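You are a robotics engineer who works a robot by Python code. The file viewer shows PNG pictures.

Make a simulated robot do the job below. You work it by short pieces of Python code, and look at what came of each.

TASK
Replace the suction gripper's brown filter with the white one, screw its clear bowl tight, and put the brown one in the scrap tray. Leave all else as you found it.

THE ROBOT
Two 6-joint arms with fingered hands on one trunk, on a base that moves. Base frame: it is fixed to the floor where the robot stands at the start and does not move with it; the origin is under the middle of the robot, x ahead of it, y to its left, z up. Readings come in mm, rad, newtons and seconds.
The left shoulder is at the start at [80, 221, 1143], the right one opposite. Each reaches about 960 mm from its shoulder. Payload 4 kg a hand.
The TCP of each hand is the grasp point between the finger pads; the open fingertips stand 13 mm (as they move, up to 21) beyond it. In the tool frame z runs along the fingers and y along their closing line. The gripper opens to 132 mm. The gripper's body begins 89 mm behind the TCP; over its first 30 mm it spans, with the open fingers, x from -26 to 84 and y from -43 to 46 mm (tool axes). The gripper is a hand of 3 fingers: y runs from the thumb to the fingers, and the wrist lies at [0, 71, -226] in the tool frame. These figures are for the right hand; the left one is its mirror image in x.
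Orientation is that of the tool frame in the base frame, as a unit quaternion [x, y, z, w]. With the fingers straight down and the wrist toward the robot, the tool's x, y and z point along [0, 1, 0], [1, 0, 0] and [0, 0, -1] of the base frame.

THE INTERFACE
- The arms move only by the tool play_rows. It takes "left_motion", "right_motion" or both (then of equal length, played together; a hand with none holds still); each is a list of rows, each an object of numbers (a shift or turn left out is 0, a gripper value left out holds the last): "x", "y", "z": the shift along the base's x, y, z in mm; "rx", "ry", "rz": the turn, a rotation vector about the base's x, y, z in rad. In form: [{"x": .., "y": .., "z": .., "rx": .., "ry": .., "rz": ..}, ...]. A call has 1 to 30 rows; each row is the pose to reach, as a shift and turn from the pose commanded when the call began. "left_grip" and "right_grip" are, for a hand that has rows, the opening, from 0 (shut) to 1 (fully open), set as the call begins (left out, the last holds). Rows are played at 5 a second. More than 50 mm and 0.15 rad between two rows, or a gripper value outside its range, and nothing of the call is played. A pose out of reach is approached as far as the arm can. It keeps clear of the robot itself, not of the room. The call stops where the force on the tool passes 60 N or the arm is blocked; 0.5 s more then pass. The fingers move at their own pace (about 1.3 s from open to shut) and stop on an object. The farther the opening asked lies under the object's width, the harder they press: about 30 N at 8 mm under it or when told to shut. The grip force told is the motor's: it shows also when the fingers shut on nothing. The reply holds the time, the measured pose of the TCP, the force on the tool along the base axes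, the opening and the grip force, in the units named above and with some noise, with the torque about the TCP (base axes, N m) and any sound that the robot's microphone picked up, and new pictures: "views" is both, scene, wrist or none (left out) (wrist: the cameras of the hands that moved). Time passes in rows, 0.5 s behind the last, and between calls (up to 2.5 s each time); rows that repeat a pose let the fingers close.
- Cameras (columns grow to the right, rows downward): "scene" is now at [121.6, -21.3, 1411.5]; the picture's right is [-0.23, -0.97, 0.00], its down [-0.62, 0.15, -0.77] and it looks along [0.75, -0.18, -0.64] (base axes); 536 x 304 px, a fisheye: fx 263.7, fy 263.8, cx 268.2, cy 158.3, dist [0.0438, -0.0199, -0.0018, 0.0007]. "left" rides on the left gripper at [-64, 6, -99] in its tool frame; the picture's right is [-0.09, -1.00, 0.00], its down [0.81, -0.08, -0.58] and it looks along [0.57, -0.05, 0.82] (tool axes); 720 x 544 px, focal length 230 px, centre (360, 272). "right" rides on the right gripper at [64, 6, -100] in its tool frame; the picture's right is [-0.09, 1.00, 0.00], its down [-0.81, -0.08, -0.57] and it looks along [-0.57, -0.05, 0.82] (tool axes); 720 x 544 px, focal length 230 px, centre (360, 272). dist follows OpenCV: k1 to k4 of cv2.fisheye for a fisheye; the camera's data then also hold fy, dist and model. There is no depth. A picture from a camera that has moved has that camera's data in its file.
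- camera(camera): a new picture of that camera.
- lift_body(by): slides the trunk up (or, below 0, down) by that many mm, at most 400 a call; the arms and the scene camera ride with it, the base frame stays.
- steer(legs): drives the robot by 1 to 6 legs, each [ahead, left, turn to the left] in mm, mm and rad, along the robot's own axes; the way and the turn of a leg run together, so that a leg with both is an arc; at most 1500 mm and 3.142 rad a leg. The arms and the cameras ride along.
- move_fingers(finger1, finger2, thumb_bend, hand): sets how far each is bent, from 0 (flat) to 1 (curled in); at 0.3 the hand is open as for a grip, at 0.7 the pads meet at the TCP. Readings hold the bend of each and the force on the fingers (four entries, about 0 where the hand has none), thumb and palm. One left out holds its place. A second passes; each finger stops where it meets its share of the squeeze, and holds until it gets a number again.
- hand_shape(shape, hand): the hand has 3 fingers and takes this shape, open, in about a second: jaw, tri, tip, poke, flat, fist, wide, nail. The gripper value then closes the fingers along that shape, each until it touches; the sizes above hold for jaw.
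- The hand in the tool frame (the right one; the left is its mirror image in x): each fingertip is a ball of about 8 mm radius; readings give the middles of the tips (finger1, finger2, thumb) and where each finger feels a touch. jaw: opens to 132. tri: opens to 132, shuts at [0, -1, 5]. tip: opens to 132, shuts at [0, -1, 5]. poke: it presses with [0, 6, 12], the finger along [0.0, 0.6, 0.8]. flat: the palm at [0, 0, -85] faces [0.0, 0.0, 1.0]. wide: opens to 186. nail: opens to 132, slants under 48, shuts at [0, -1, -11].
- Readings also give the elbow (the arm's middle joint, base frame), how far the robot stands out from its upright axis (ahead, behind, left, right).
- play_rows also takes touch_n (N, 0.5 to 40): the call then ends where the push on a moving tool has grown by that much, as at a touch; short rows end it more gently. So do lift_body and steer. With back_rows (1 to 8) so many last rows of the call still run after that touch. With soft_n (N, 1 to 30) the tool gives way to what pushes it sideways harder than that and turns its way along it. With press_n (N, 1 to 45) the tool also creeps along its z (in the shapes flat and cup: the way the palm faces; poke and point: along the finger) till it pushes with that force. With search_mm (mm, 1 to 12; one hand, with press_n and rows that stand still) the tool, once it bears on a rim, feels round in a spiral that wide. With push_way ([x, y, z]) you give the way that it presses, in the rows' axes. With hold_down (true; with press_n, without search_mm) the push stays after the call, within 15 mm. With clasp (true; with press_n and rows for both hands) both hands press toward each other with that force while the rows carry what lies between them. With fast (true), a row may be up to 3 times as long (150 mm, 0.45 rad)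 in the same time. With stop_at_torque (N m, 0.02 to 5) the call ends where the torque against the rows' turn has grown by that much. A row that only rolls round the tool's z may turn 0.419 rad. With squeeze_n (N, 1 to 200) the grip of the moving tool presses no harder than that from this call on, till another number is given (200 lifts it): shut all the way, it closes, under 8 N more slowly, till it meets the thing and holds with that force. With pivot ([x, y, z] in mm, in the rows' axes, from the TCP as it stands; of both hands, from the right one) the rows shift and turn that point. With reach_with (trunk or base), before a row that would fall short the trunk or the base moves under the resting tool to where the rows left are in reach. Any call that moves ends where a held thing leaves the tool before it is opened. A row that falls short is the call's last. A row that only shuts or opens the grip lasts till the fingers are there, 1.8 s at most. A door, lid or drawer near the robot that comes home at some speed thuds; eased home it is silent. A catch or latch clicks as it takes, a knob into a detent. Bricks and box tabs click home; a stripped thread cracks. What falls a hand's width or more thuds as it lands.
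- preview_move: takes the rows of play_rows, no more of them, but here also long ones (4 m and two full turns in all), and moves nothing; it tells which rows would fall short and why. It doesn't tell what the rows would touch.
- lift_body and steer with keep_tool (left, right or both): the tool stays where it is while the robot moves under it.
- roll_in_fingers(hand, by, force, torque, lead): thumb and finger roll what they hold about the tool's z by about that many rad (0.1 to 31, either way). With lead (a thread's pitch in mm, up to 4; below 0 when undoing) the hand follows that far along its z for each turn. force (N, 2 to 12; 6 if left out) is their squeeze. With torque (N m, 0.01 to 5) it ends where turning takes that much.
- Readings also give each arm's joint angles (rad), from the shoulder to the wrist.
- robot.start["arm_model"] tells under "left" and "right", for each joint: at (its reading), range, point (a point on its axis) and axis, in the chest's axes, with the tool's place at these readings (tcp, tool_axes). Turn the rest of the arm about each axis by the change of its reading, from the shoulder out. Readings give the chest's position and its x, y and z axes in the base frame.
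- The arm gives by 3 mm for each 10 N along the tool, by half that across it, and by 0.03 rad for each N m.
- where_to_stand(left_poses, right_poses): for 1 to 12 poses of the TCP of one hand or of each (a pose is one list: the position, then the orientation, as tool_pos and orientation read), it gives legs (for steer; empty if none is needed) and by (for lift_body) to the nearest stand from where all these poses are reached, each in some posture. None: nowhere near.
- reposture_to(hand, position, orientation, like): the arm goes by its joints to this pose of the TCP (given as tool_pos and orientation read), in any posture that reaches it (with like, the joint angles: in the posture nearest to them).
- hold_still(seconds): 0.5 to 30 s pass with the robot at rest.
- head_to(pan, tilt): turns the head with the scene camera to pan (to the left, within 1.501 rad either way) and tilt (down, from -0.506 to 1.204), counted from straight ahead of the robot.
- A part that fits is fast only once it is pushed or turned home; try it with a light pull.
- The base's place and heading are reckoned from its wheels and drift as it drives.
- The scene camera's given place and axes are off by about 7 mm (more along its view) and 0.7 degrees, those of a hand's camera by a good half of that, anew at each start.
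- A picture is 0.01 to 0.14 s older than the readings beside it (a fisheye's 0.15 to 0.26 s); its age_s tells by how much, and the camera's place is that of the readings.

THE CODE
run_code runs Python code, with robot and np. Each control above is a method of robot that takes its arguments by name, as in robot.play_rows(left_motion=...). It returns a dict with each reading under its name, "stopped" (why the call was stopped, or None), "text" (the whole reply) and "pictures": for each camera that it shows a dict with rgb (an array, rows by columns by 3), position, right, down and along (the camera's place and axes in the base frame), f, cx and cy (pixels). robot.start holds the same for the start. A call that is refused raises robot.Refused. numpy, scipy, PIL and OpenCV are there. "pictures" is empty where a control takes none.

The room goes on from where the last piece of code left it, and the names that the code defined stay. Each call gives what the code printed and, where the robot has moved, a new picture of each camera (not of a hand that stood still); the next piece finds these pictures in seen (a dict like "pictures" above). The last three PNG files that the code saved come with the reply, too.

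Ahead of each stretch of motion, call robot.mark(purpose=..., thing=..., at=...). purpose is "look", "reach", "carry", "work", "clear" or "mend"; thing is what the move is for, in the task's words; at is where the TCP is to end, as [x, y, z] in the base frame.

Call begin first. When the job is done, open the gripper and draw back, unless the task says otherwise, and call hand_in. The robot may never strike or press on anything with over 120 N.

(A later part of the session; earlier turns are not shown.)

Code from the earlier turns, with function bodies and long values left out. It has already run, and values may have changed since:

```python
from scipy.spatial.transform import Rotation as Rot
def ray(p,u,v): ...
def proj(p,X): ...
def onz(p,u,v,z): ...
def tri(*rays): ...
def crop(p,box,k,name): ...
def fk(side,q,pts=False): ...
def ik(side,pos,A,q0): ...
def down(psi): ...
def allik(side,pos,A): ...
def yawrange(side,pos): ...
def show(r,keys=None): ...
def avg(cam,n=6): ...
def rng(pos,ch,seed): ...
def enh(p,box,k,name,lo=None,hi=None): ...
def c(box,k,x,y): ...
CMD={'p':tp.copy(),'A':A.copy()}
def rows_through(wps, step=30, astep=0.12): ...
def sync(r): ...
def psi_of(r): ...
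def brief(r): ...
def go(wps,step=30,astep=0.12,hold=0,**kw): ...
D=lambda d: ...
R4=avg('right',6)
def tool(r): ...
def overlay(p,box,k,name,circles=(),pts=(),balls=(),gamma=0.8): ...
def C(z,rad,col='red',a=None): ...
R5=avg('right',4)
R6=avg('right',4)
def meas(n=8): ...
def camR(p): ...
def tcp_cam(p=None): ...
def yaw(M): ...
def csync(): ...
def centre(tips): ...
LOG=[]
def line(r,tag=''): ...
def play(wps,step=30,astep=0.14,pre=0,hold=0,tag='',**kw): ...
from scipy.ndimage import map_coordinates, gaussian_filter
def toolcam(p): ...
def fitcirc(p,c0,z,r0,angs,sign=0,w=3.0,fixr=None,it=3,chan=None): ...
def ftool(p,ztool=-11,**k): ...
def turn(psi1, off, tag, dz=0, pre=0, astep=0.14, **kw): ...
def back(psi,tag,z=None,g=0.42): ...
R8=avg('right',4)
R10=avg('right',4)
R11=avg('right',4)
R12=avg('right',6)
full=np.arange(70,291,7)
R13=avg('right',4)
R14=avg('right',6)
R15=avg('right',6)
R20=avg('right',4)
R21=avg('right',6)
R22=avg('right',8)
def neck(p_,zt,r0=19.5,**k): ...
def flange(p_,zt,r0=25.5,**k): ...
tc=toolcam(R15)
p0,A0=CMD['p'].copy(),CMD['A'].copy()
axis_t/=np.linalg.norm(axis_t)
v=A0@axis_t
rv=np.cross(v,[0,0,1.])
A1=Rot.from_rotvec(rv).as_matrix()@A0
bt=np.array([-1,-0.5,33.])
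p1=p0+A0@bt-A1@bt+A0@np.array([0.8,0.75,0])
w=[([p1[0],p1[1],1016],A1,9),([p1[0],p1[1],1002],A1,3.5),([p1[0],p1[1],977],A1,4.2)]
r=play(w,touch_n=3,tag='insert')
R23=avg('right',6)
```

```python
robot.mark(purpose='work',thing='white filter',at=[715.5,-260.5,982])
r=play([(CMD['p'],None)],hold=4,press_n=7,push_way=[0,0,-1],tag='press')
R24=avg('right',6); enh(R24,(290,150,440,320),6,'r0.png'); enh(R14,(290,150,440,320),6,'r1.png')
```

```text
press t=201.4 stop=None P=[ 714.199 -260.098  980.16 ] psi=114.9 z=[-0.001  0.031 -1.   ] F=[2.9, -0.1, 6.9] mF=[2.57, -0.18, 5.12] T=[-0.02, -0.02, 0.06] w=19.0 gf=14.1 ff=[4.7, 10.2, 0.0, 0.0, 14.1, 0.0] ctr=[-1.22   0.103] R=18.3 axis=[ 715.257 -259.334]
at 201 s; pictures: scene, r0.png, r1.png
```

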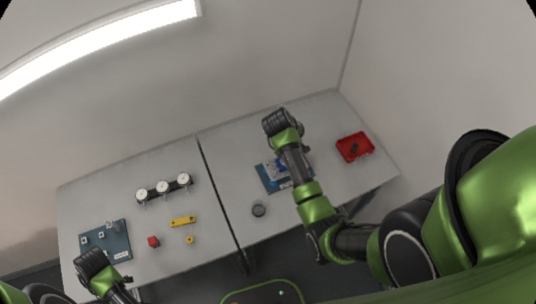

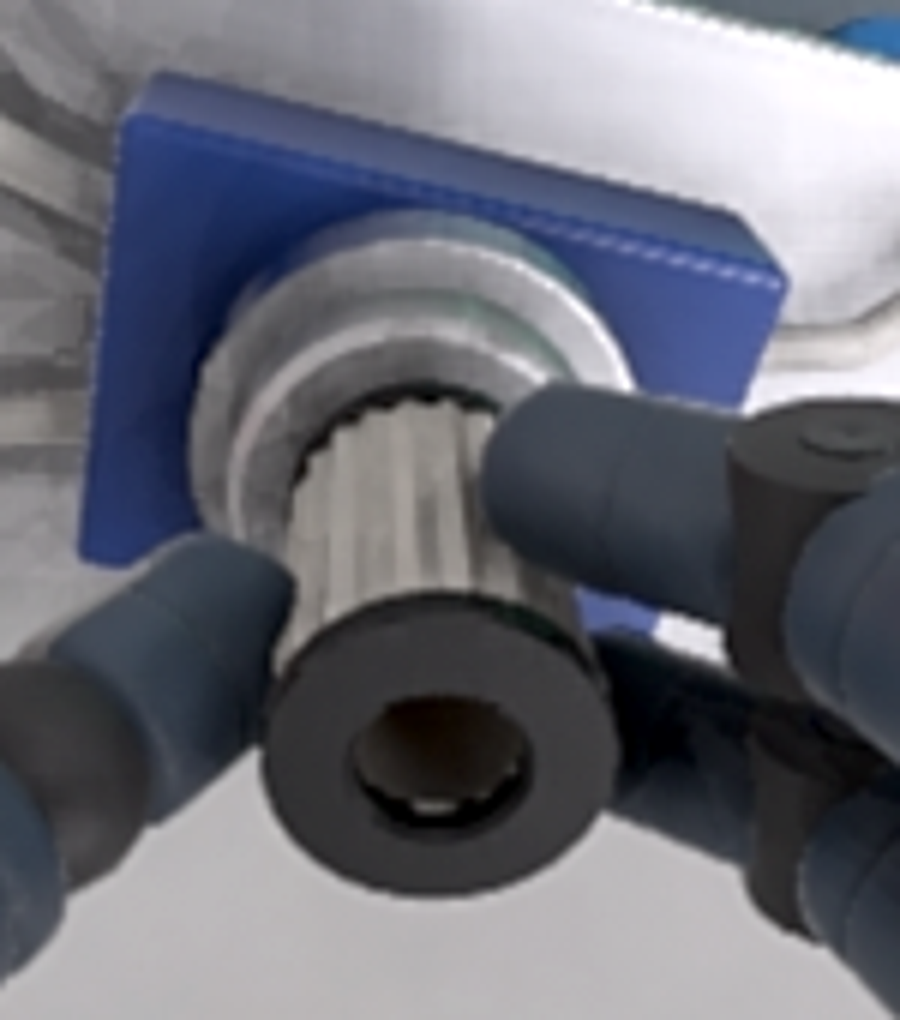

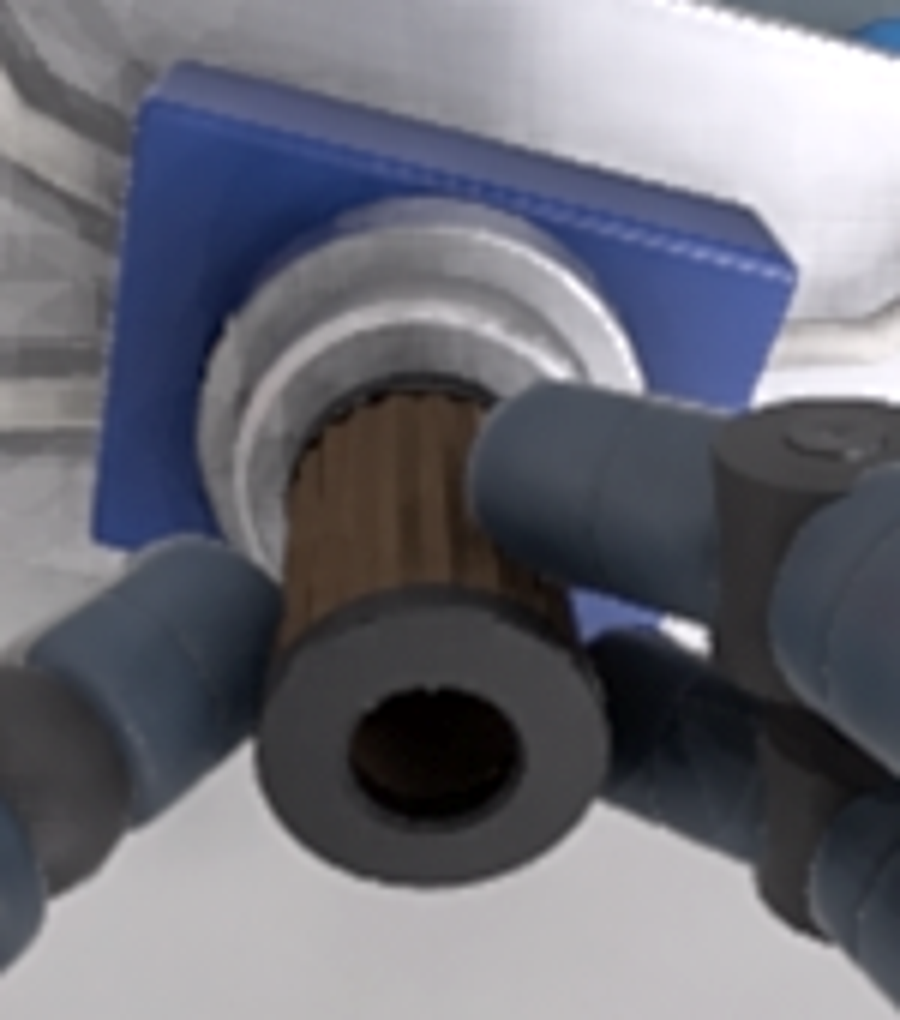

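```python
robot.mark(purpose='clear',thing='white filter',at=[715.5,-260.5,1026])
CMD['p'][2]-=2.0
r=play([([715.2,-260.2,1026],D(115))],step=22,pre=2,right_grip=0.36,tag='release')
R25=avg('right',6)
print(fitcirc(toolcam(R25),(3,1),30,13.6,full,sign=1,w=3),neck(R25,74.8),flange(R25,83.8))
print(fitcirc(toolcam(R12),(3,1),30,13.6,full,sign=1,w=3),neck(R12,74.8),flange(R12,83.8))
enh(R25,(300,150,430,290),7,'r0.png')
robot.mark(purpose='reach',thing='clear bowl',at=[588,-106.5,890])
r=play([([680,-217,1028],D(118)),([625,-150,1005],D(122)),([594,-113,965],D(125)),([587.7,-106.5,938],D(125))],step=30,right_grip=0.48,tag='to bowl')
R26=avg('right',6); enh(R26,(290,140,440,300),6,'r1.png')
```

```text
release t=204.8 stop=None P=[ 713.041 -259.5   1025.337] psi=114.8 z=[-0.004  0.003 -1.   ] F=[0.5, -0.4, -0.5] mF=None T=[-0.01, 0.02, -0.02] w=47.2 gf=0.1 ff=[0.1, 0.1, 0.0, 0.1, 0.0, 0.1]
(array([-0.119, -0.657]), np.float64(13.570326303806558), 0.03999198416204219) (array([-2.638,  0.915]), np.float64(22.27828843233385), 0.5366674590947049) (array([-0.228, -0.706]), np.float64(24.421673410314305), 0.0718507875321528)
(array([4.37 , 2.609]), np.float64(13.523734701582342), 0.0506569801784158) (array([4.656, 1.855]), np.float64(19.160965641719457), 0.14843881759862043) (array([4.543, 2.497]), np.float64(24.359227000671765), 0.09204690457328013)
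to bowl t=207.0 stop=None P=[ 587.363 -106.692  937.274] psi=125.0 z=[-0.006 -0.    -1.   ] F=[0.4, -0.2, -0.1] mF=None T=[0.01, -0.01, 0.02] w=63.1 gf=0.1 ff=[0.1, 0.0, 0.0, 0.1, 0.0, 0.0]
at 207 s; pictures: scene, right, r0.png, r1.png
```

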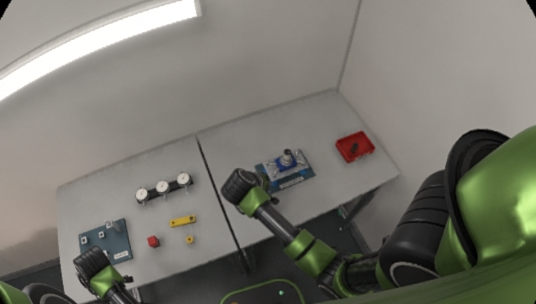

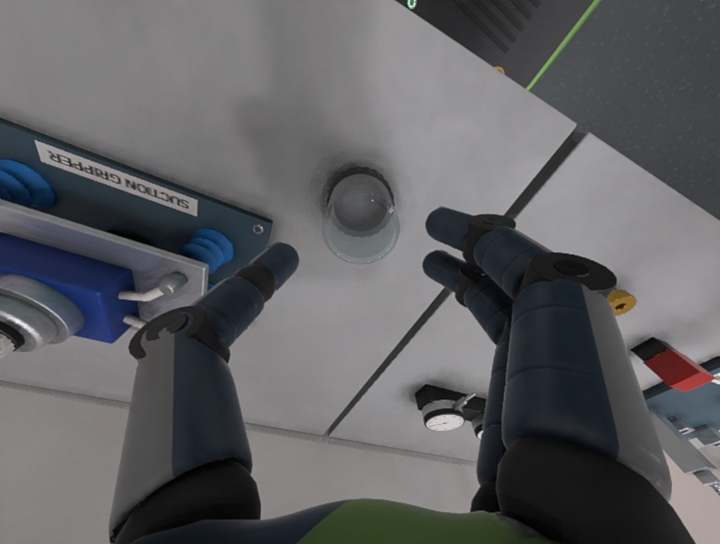

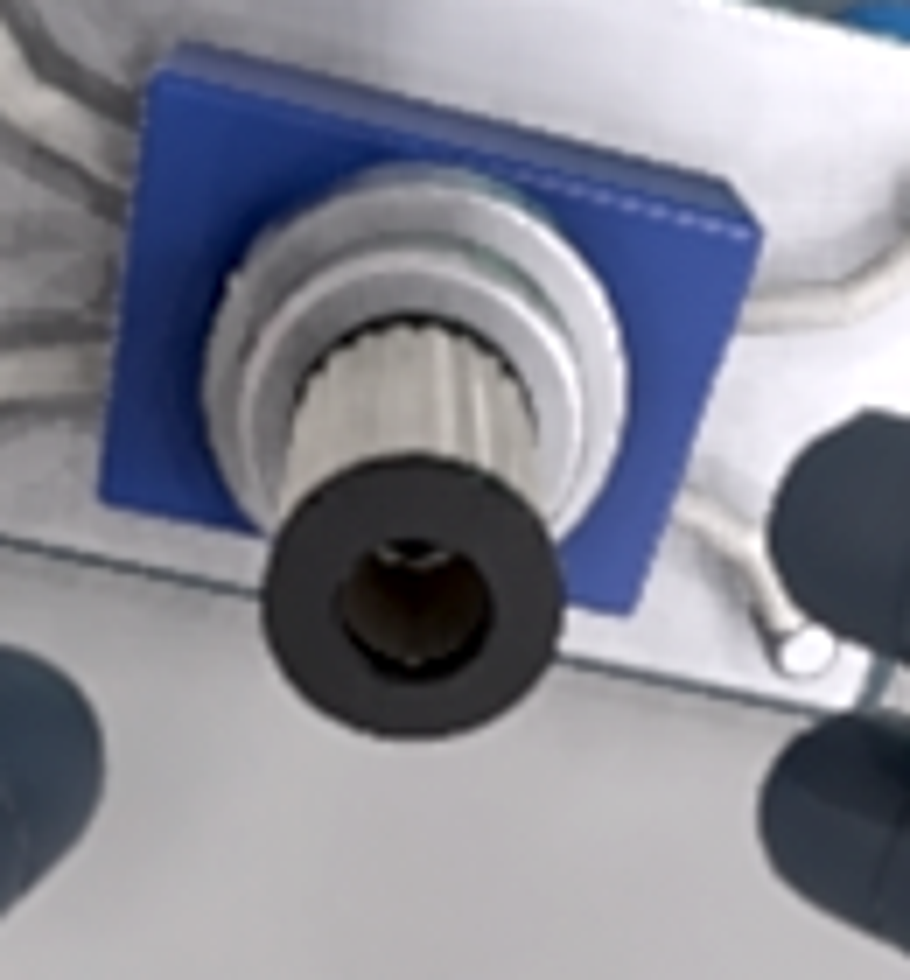

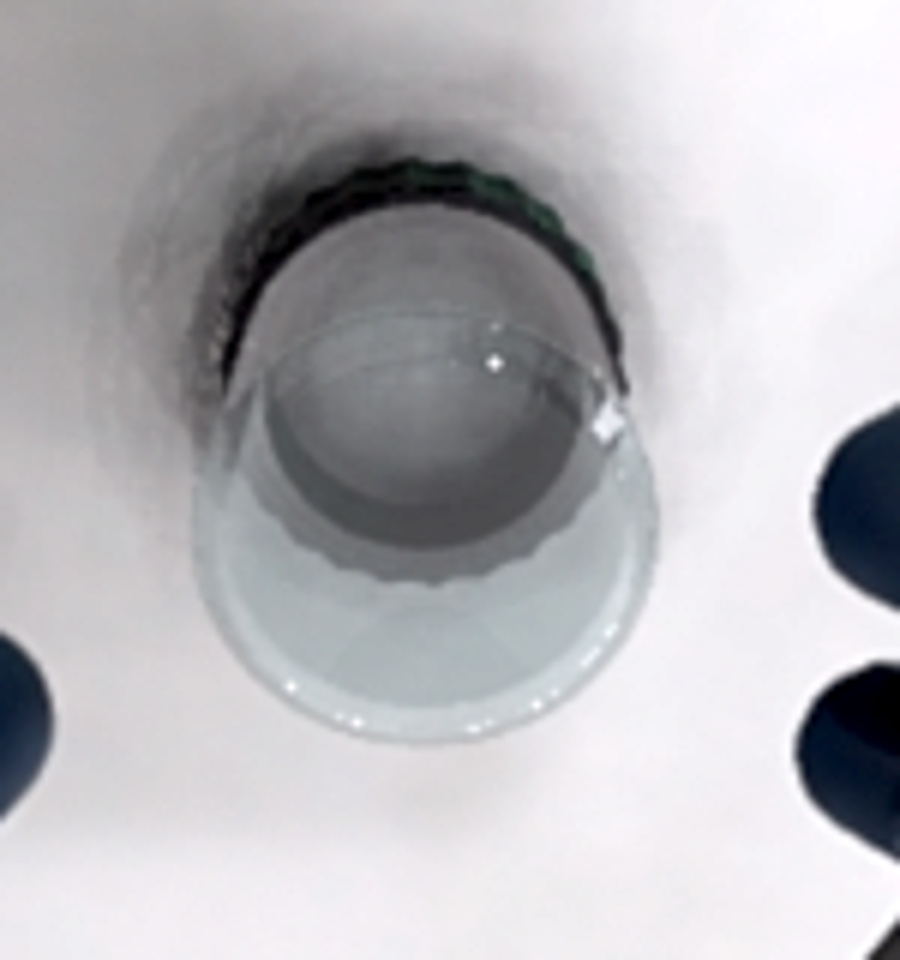

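```python
def btop(p_,zt,c0=(2,1),**k): return fitcirc(toolcam(p_),c0,zt,22.8,np.arange(110,251,5),sign=1,w=2.5,chan=0,**k)
for n,p_,zt in (('R6',R6,-19),('R5',R5,-19),('R4',R4,31),('R8',R8,-19),('R10',R10,-19),('R11',R11,36),('R26',R26,28)):
    print(n,btop(p_,zt,c0=(0,1)))
```

```text
R6 (array([0.598, 1.535]), np.float64(23.42842239267533), 0.051443823317313786)
R5 (array([-0.02 ,  2.073]), np.float64(23.311989823780547), 0.05761543234949684)
R4 (array([0.57 , 1.532]), np.float64(23.180506107656182), 0.0443256476004521)
R8 (array([2.356, 2.225]), np.float64(23.810085786176607), 0.14065170773531932)
R10 (array([1.453, 2.451]), np.float64(23.442701929153277), 0.06927498091826223)
R11 (array([1.662, 2.276]), np.float64(23.60638608420409), 0.055096615004323723)
R26 (array([4.169, 0.857]), np.float64(23.442160092807267), 0.05011258752743686)
at 207 s; pictures: none, as the robot has not moved
```

```python
CMD['A']=Rot.from_rotvec([0.0,0.003,0]).as_matrix()@CMD['A']; print(CMD['A'][:,2])
r=play([([586.2,-107.6,915],D(125)),([586.2,-107.6,890],None)],step=15,tag='down')
R27=avg('right',4); f=btop(R27,-19.5); print(f)
if np.hypot(f[0][0]-2.3,f[0][1]-1.1)<2.5:
    r=play([(CMD['p'],None)],right_grip=0.0,squeeze_n=16,hold=3,tag='grip bowl')
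    print(r['right_fingertips'])
R28=avg('right',4); print(btop(R28,-19.5))
```

```text
[-0.003  0.    -1.   ]
down t=208.3 stop=None P=[ 585.395 -106.194  889.331] psi=125.2 z=[-0.006  0.002 -1.   ] F=[0.3, -0.3, 0.1] mF=None T=[-0.03, 0.01, 0.02] w=63.1 gf=0.0 ff=[0.0, 0.0, 0.0, 0.0, 0.1, 0.1]
(array([1.726, 0.175]), np.float64(23.843862513271855), 0.056963875360040106)
grip bowl t=210.2 stop=None P=[ 584.948 -106.678  888.965] psi=125.1 z=[-0.005  0.002 -1.   ] F=[0.2, 0.9, 1.0] mF=[0.11, 0.0, 0.17] T=[-0.03, -0.01, 0.0] w=38.4 gf=16.2 ff=[7.8, 7.6, 0.0, 0.0, 15.3, 0.1] ctr=[-0.423  1.185] R=29.0 axis=[ 584.585 -105.456]
[[12.6, 27.1, 5.2], [-12.4, 27.6, 5.1], [0.6, -27.8, 3.9]]
(array([0.926, 1.999]), np.float64(23.907875607132137), 0.05255388983416154)
at 210 s; pictures: scene, right
```

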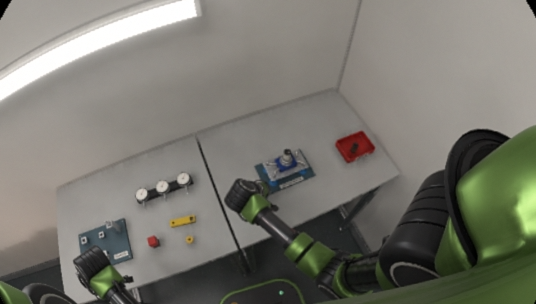

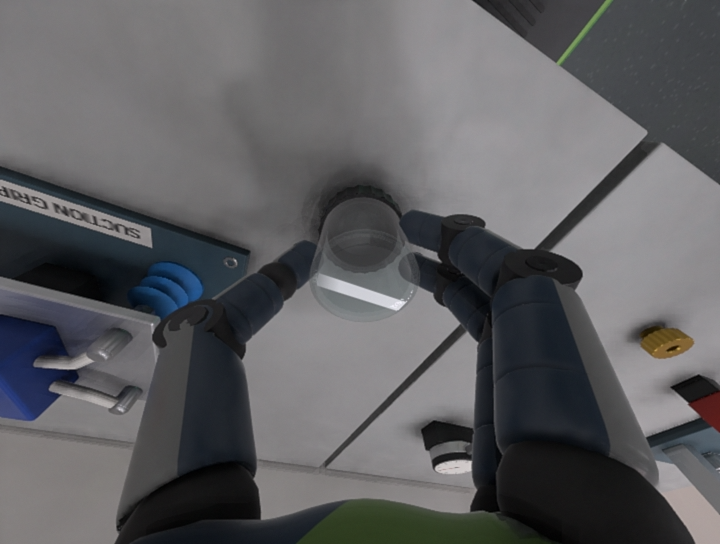

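```python
CMD['p']+=np.array([-0.8,0.8,-0.6]); CMD['A']=Rot.from_rotvec([0.001,0.002,0]).as_matrix()@CMD['A']; print(CMD['A'][:,2])
robot.mark(purpose='carry',thing='clear bowl',at=[717.5,-260.5,988])
r=play([([587,-108,920],D(126),16),([600,-122,985],D(131)),([635,-165,1045],D(138)),([685,-222,1064],D(145)),([717.5,-260.5,1058],D(149),20)],step=30,tag='carry bowl')
print(r['right_fingertips'])
R29=avg('right',6); enh(R29,(270,110,460,340),5,'r0.png')
def ringin(p_,zt): return fitcirc(toolcam(p_),(2,1),zt,19.5,np.arange(100,261,5),sign=-1,w=2.5)
for n,p_,z in (('R8',R8,1065.1),('R29',R29,1058)):
    print(n,'flange',flange(p_,z-941.5),'filter',fitcirc(toolcam(p_),(2,1),z-995.5,13.6,np.arange(100,261,6),sign=1,w=4),'ring',ringin(p_,40),'top',btop(p_,-19.5))
```

```text
[-0.002  0.001 -1.   ]
carry bowl t=214.1 stop=None P=[ 717.486 -263.758 1058.691] psi=148.9 z=[-0.003  0.002 -1.   ] F=[0.1, 0.2, -0.5] mF=None T=[-0.01, 0.01, -0.02] w=38.4 gf=15.8 ff=[7.5, 7.6, 0.0, 0.0, 15.0, 0.0] ctr=[-0.423  1.185] R=29.0 axis=[ 716.676 -262.775]
[[12.6, 27.1, 5.2], [-12.4, 27.6, 5.1], [0.6, -27.8, 3.9]]
R8 flange (array([1.716, 0.427]), np.float64(24.392408185593535), 0.1363911340233095) filter (array([2.197, 0.9  ]), np.float64(13.922783059334161), 0.0938936265248902) ring (array([2.32 , 2.142]), np.float64(20.670226939135624), 0.05060733088792446) top (array([2.738, 2.254]), np.float64(23.653074120667313), 0.15175769338170397)
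R29 flange (array([1.26 , 1.477]), np.float64(24.649043950943508), 0.11286696008111718) filter (array([1.963, 2.091]), np.float64(13.604757266355834), 0.09131234036372327) ring (array([1.673, 1.386]), np.float64(20.96557977656711), 0.04956376556130593) top (array([1.567, 2.017]), np.float64(24.27790881999229), 0.20683956497205358)
at 214 s; pictures: scene, right, r0.png
```

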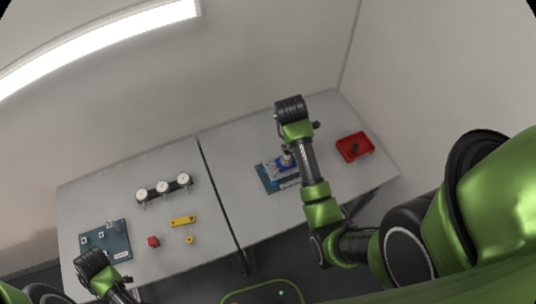

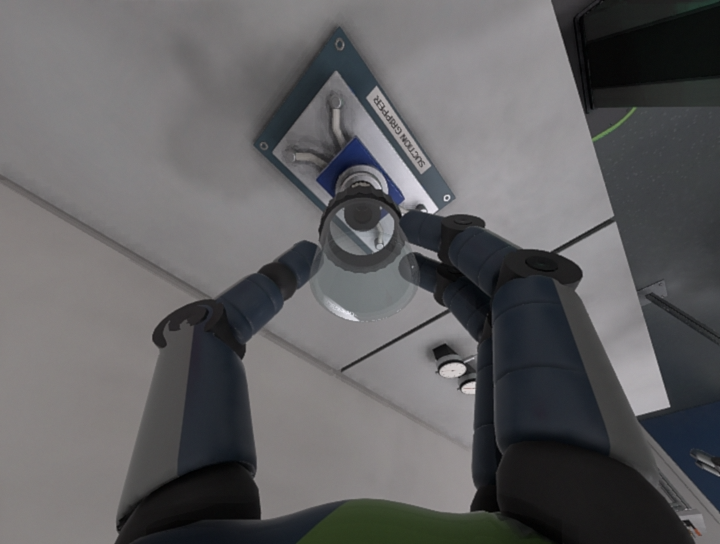

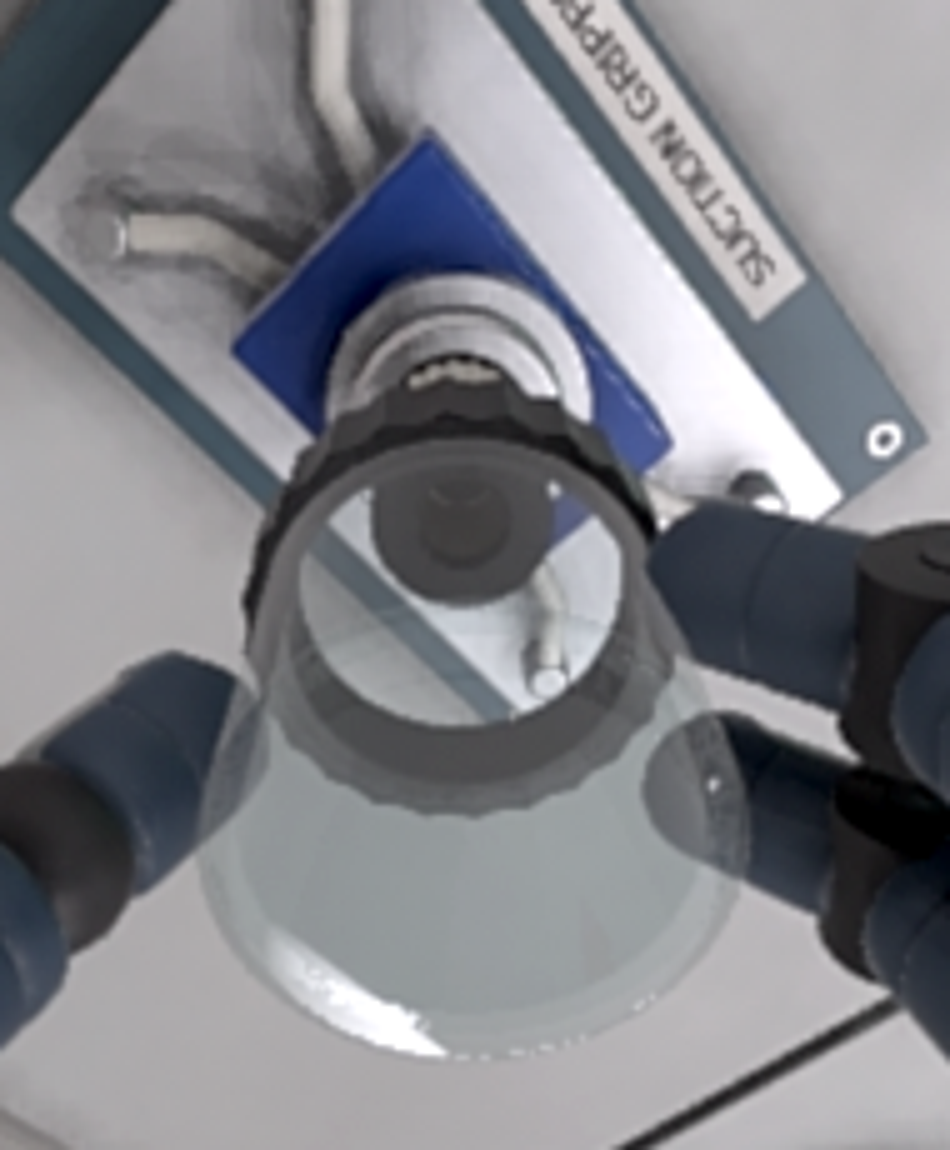

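```python
p0=CMD['p'].copy(); z_off=0.5
r=play([([p0[0],p0[1]+0.3,1002],None,14),([p0[0],p0[1]+0.3,979],None,3.5)],touch_n=3,tag='seat')
R30=avg('right',6); enh(R30,(280,150,450,340),5,'r0.png')
i12=[i for i,l in enumerate(LOG) if l[0]=='undo12'][0]; enh(LOG[i12][2],(280,150,450,340),5,'r1.png')
z=tcp_cam(R30)[0][2]
print('filter',fitcirc(toolcam(R30),(2,1),z-995.5,13.6,np.arange(100,261,6),sign=1,w=4),'top',btop(R30,-20.5))
```

```text
seat t=218.2 stop=stopped in row 12 (right hand): the force on the tool changed by as much as was asked; the commanded pose now lies on the row's line, as far along as the tool got P=[ 718.147 -260.078  986.231] psi=149.0 z=[-0.004  0.003 -1.   ] F=[2.3, 0.1, -1.3] mF=None T=[-0.03, 0.01, -0.06] w=38.4 gf=16.3 ff=[7.3, 7.8, 0.1, 0.0, 16.7, 0.1] ctr=[-1.587  0.912] R=28.8 axis=[ 718.166 -258.232] | stopped in row 12 (right hand): the force on the tool changed by as much as was asked; the commanded pose now lies on the row's line, as far along as the tool got
filter (array([3.142, 1.713]), np.float64(13.913898222531552), 0.1329494801286657) top (array([0.888, 1.76 ]), np.float64(23.292266023153495), 0.13584827432778823)
at 218 s; pictures: scene, right, r0.png, r1.png
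```

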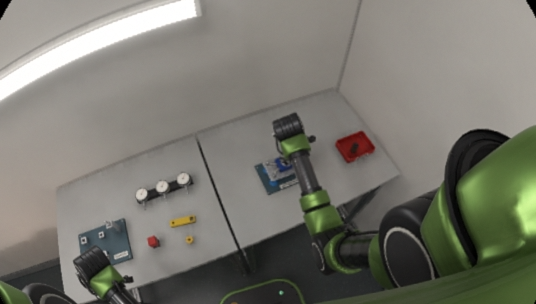

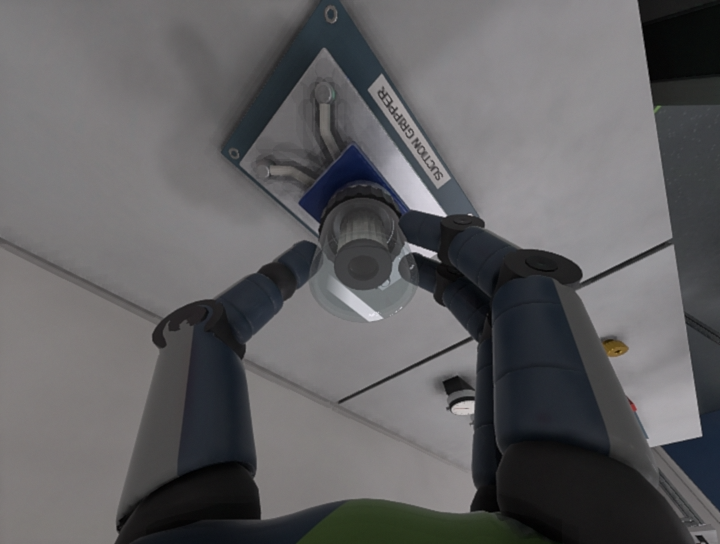

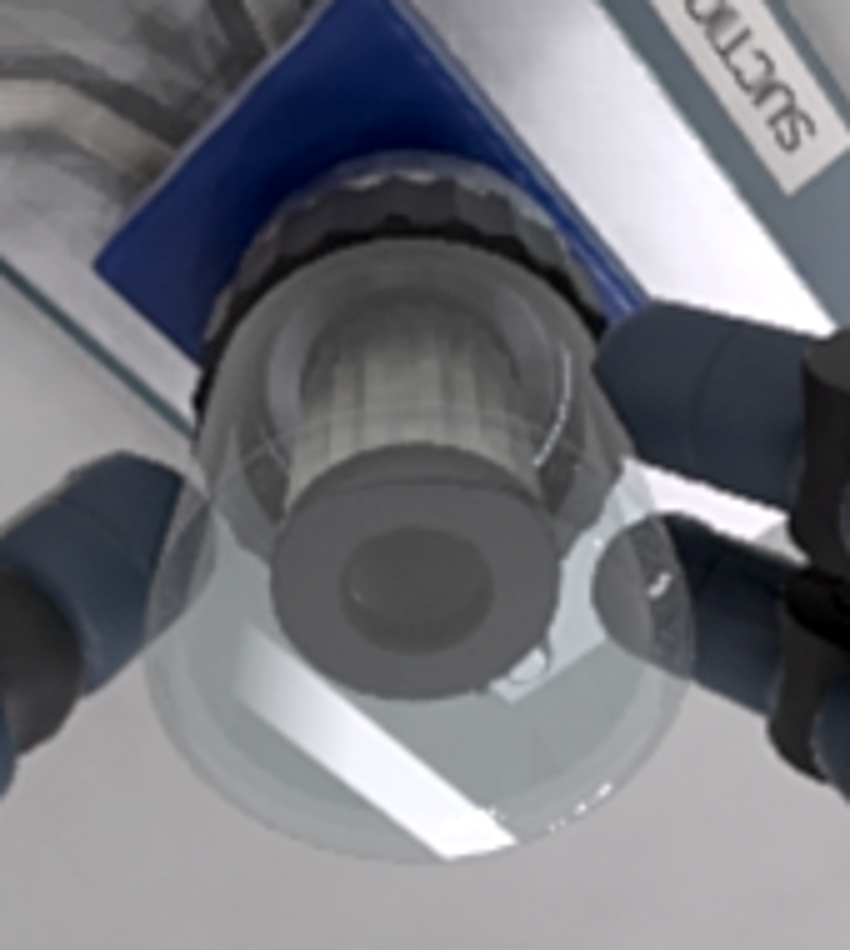

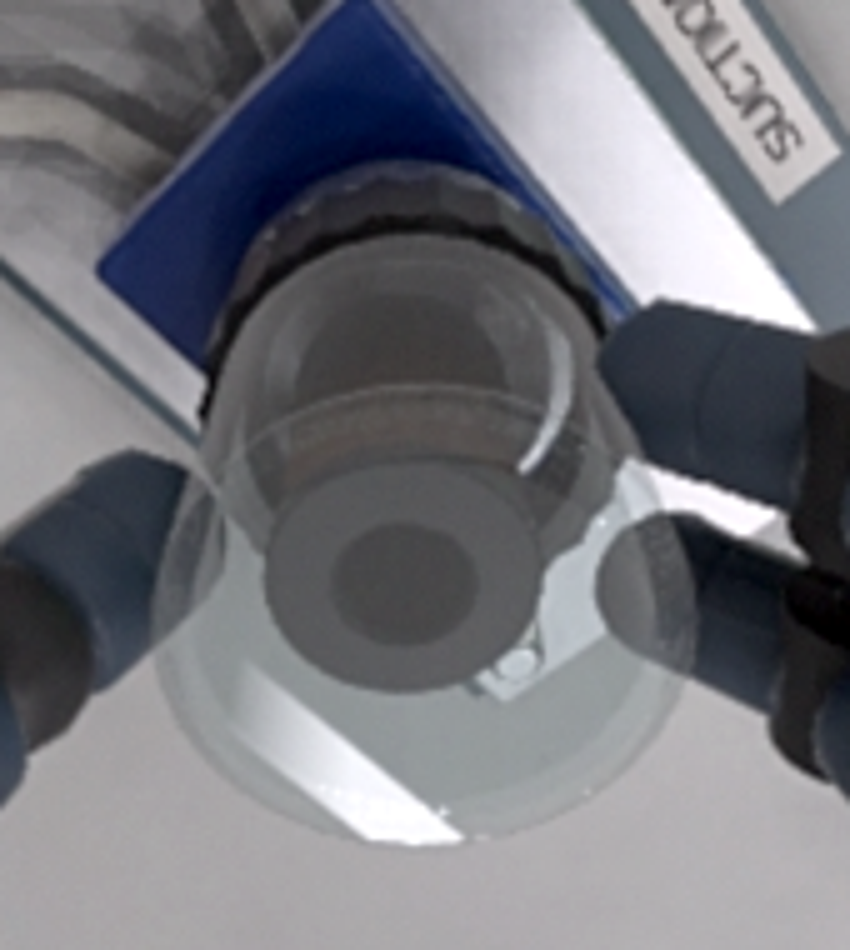

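```python
robot.mark(purpose='work',thing='clear bowl',at=[716.5,-260,981])
r=turn(68,(-0.7,1.0),'do1',press_n=3,push_way=[0,0,-1],stop_at_torque=0.25)
R31=avg('right',4); enh(R31,(280,150,450,340),5,'r0.png')
```

```text
do1 t=220.9 stop=None P=[ 714.998 -260.134  983.572] psi=68.2 z=[ 0.006  0.003 -1.   ] F=[2.2, 2.2, 2.6] mF=None T=[0.03, -0.04, 0.01] w=38.7 gf=15.8 ff=[8.8, 8.8, 0.0, 0.0, 14.3, 0.0] ctr=[-1.587  0.912] R=28.8 axis=[ 716.842 -259.86 ]
at 221 s; pictures: scene, right, r0.png
```

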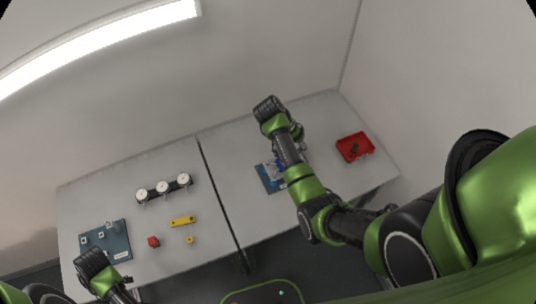

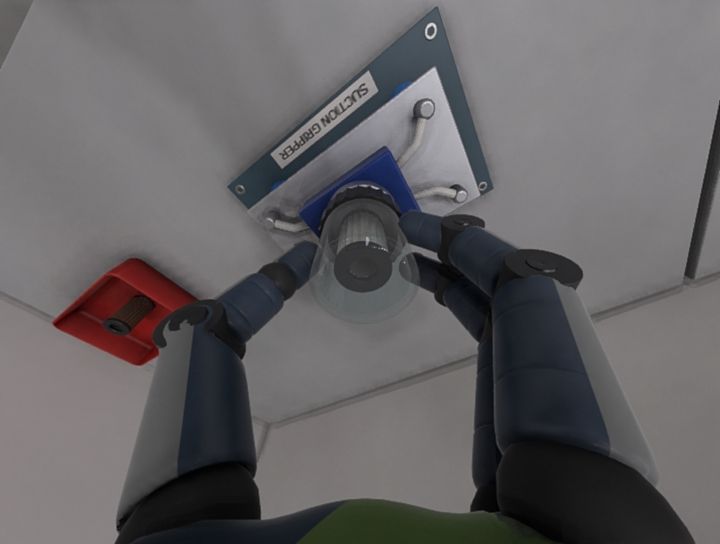

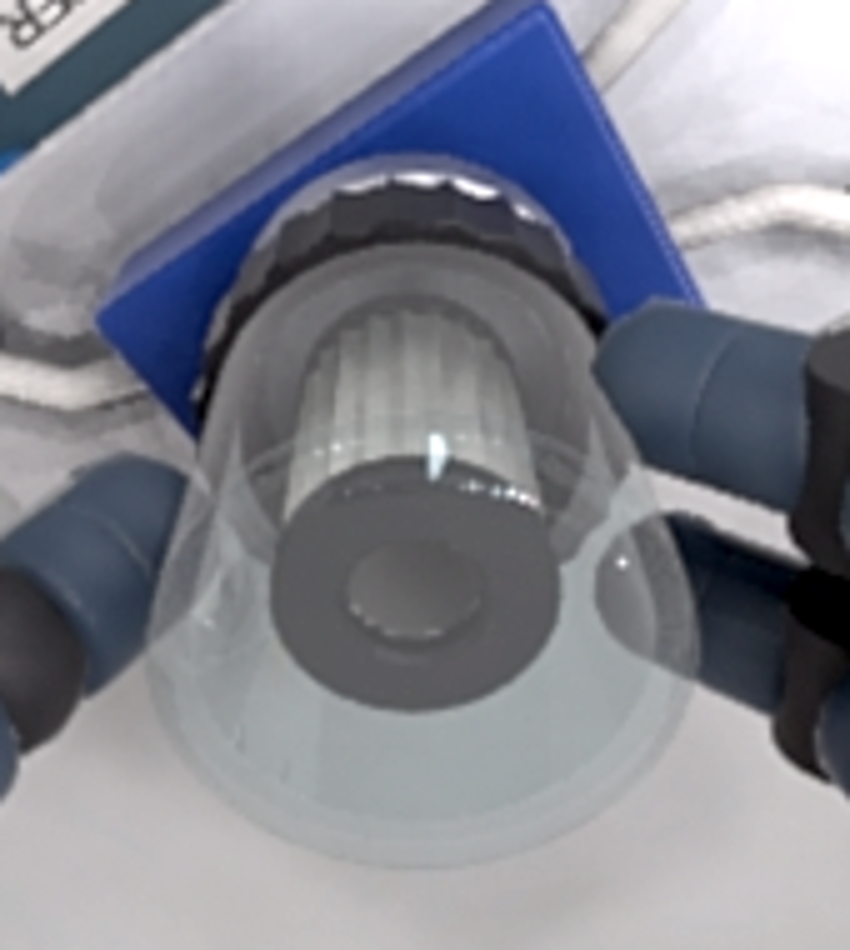

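```python
AX=(CMD['p']+CMD['A']@np.array([-0.7,1.0,0]))[:2]+np.array([0.4,0.4]); print(AX)
def gap(p_):
    g=gaussian_filter(p_['rgb'][...,0].astype(float),0.6); col=g[:,356:370].mean(1); d=np.gradient(col)
    def pk(a,b):
        i=a+np.argmax(d[a:b]); y0,y1,y2=d[i-1:i+2]; return i+0.5*(y0-y2)/(y0-2*y1+y2)
    f=pk(278,305); t=pk(int(f)+14,int(f)+42); return round(f,2),round(t,2),round(t-f,2)
for l in LOG:
    if l[0].startswith('back'): print(l[0],gap(l[2]))
print('tight',gap(R5),gap(R6),'do1',gap(R31))
def dostroke(i,z,tq=0.25,sq=16):
    CMD['p'][2]-=1.3
    r=back(149,f'return{i}',z=z)
    r=turn(67,(0,0),f'do{i}',pre=2,right_grip=0.0,squeeze_n=sq,press_n=3,push_way=[0,0,-1],stop_at_torque=tq)
    print('    gap',gap(avg('right',3)))
    return r
for i in range(2,5):
    r=dostroke(i,985-0.45*i)
    if r['stopped'] or np.hypot(*r['right_force'][:2])>8: break
```

```text
[ 718.051 -258.563]
back (np.float64(292.59), np.float64(317.63), np.float64(25.04))
back2 (np.float64(292.78), np.float64(317.8), np.float64(25.02))
back3 (np.float64(293.22), np.float64(318.89), np.float64(25.67))
back4 (np.float64(291.34), np.float64(317.44), np.float64(26.09))
back5 (np.float64(287.43), np.float64(313.84), np.float64(26.4))
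back6 (np.float64(284.24), np.float64(310.66), np.float64(26.42))
back7 (np.float64(282.19), np.float64(308.83), np.float64(26.65))
back8 (np.float64(292.25), np.float64(321.75), np.float64(29.5))
back9 (np.float64(289.37), np.float64(318.82), np.float64(29.45))
back10 (np.float64(291.06), np.float64(321.74), np.float64(30.68))
back11 (np.float64(289.53), np.float64(320.26), np.float64(30.73))
back12 (np.float64(287.95), np.float64(318.97), np.float64(31.02))
tight (np.float64(298.14), np.float64(321.65), np.float64(23.51)) (np.float64(297.56), np.float64(320.91), np.float64(23.35)) do1 (np.float64(291.79), np.float64(323.9), np.float64(32.12))
return2 t=224.6 stop=None P=[ 717.08  -258.638  985.208] psi=149.1 z=[ 0.003  0.004 -1.   ] F=[0.2, -0.2, -0.2] mF=None T=[0.01, 0.02, -0.04] w=55.5 gf=0.1 ff=[0.1, 0.1, 0.0, 0.1, 0.0, 0.0]
do2 t=229.1 stop=None P=[ 716.113 -258.674  984.668] psi=67.0 z=[ 0.002 -0.005 -1.   ] F=[0.3, -1.4, 2.6] mF=None T=[0.03, -0.02, 0.04] w=38.7 gf=15.9 ff=[8.7, 7.8, 0.0, 0.0, 16.5, 0.1] ctr=[-0.498  0.61 ] R=28.2 axis=[ 716.82  -258.333]
    gap (np.float64(291.32), np.float64(323.15), np.float64(31.83))
return3 t=232.8 stop=None P=[ 717.294 -259.379  983.783] psi=148.9 z=[ 0.006 -0.005 -1.   ] F=[0.8, 0.2, -0.1] mF=None T=[0.02, 0.02, 0.04] w=55.5 gf=0.0 ff=[0.1, 0.1, 0.0, 0.1, 0.0, 0.0]
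do3 t=237.3 stop=None P=[ 716.692 -259.351  981.498] psi=66.9 z=[-0.003 -0.005 -1.   ] F=[-1.0, -1.7, 1.9] mF=None T=[0.01, 0.0, 0.04] w=38.2 gf=15.8 ff=[7.8, 7.2, 0.0, 0.1, 15.6, 0.1] ctr=[-0.331  0.737] R=28.7 axis=[ 717.271 -258.828]
    gap (np.float64(293.98), np.float64(325.7), np.float64(31.72))
return4 t=241.1 stop=None P=[ 717.955 -260.208  985.992] psi=149.0 z=[ 0.006 -0.005 -1.   ] F=[-0.6, 0.9, -0.5] mF=None T=[0.01, 0.04, 0.0] w=55.4 gf=0.0 ff=[0.1, 0.0, 0.0, 0.1, 0.0, 0.0]
do4 t=245.6 stop=None P=[ 717.979 -259.93   983.642] psi=66.9 z=[-0.001 -0.    -1.   ] F=[-0.3, -1.8, 4.1] mF=None T=[0.03, -0.01, 0.03] w=39.7 gf=16.5 ff=[8.1, 6.8, 0.1, 0.0, 16.2, 0.1] ctr=[-0.813  0.149] R=28.0 axis=[ 718.779 -260.112]
    gap (np.float64(291.82), np.float64(322.19), np.float64(30.37))
at 246 s; pictures: scene
```

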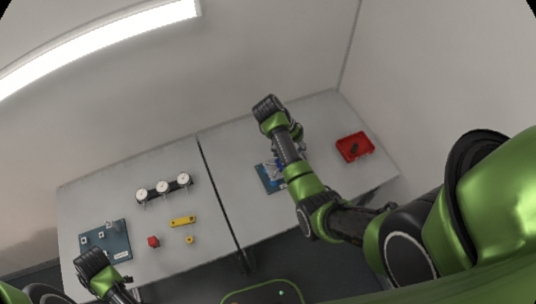

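```python
AX=AX+np.array([-0.1,-0.3])
for i in range(5,16):
    r=dostroke(i,984-0.4*i,tq=0.2,sq=20)
    if r['stopped'] or np.hypot(*r['right_force'][:2])>8 or abs(r['right_wrist_torque'][2])>0.15: break
R32=avg('right',4); enh(R32,(280,150,450,340),5,'r0.png')
```

```text
return5 t=249.7 stop=None P=[ 717.947 -259.936  981.312] psi=148.8 z=[ 0.006 -0.006 -1.   ] F=[-0.3, -0.7, -0.7] mF=None T=[0.01, -0.03, 0.02] w=56.3 gf=0.1 ff=[0.0, 0.1, 0.0, 0.0, 0.0, 0.1]
do5 t=254.2 stop=None P=[ 717.11  -259.884  979.938] psi=67.0 z=[ 0.002 -0.005 -1.   ] F=[-3.1, 0.2, 2.6] mF=None T=[0.01, 0.02, 0.04] w=39.6 gf=19.8 ff=[10.4, 8.7, 0.1, 0.0, 19.6, 0.0] ctr=[-0.498  0.955] R=28.3 axis=[ 717.95  -259.222]
    gap (np.float64(296.37), np.float64(327.07), np.float64(30.71))
return6 t=258.8 stop=None P=[ 718.527 -260.876  980.974] psi=148.8 z=[-0.001  0.002 -1.   ] F=[0.2, 0.0, 0.7] mF=None T=[0.02, 0.01, -0.01] w=55.0 gf=0.0 ff=[0.1, 0.0, 0.0, 0.0, 0.0, 0.0]
do6 t=263.1 stop=None P=[ 716.546 -259.332  981.158] psi=67.3 z=[-0.002  0.001 -1.   ] F=[-3.9, -2.5, 2.1] mF=None T=[0.06, 0.0, 0.05] w=37.6 gf=19.9 ff=[10.6, 9.3, 0.0, 0.0, 22.0, 0.1] ctr=[-0.317  0.666] R=27.8 axis=[ 717.085 -258.837]
    gap (np.float64(295.23), np.float64(324.89), np.float64(29.67))
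return7 t=267.8 stop=None P=[ 718.743 -261.043  980.656] psi=148.9 z=[-0.001 -0.    -1.   ] F=[-0.9, -0.1, 0.3] mF=None T=[-0.03, 0.0, 0.0] w=55.8 gf=0.1 ff=[0.1, 0.0, 0.0, 0.1, 0.1, 0.1]
do7 t=272.3 stop=None P=[ 716.943 -260.233  980.443] psi=67.4 z=[-0.002 -0.001 -1.   ] F=[-7.7, 1.6, 2.5] mF=None T=[0.06, 0.0, 0.06] w=39.1 gf=20.0 ff=[11.4, 9.5, 0.0, 0.0, 19.9, 0.0] ctr=[-0.828  1.355] R=28.9 axis=[ 718.219 -259.307]
    gap (np.float64(298.06), np.float64(327.12), np.float64(29.06))
return8 t=276.7 stop=None P=[ 719.695 -261.809  981.57 ] psi=148.7 z=[ 0.004 -0.002 -1.   ] F=[0.0, 0.2, -0.1] mF=None T=[-0.02, -0.02, -0.03] w=54.9 gf=0.2 ff=[0.0, 0.1, 0.1, 0.1, 0.0, 0.1]
do8 t=281.0 stop=None P=[ 714.99  -260.271  980.26 ] psi=67.2 z=[-0.008  0.001 -1.   ] F=[-8.6, 0.1, 1.4] mF=None T=[-0.01, -0.01, 0.03] w=38.2 gf=20.5 ff=[10.3, 9.0, 0.0, 0.0, 21.6, 0.0] ctr=[-1.57   2.638] R=28.2 axis=[ 717.421 -258.443]
    gap (np.float64(298.24), np.float64(326.78), np.float64(28.54))
at 281 s; pictures: scene, right, r0.png
```

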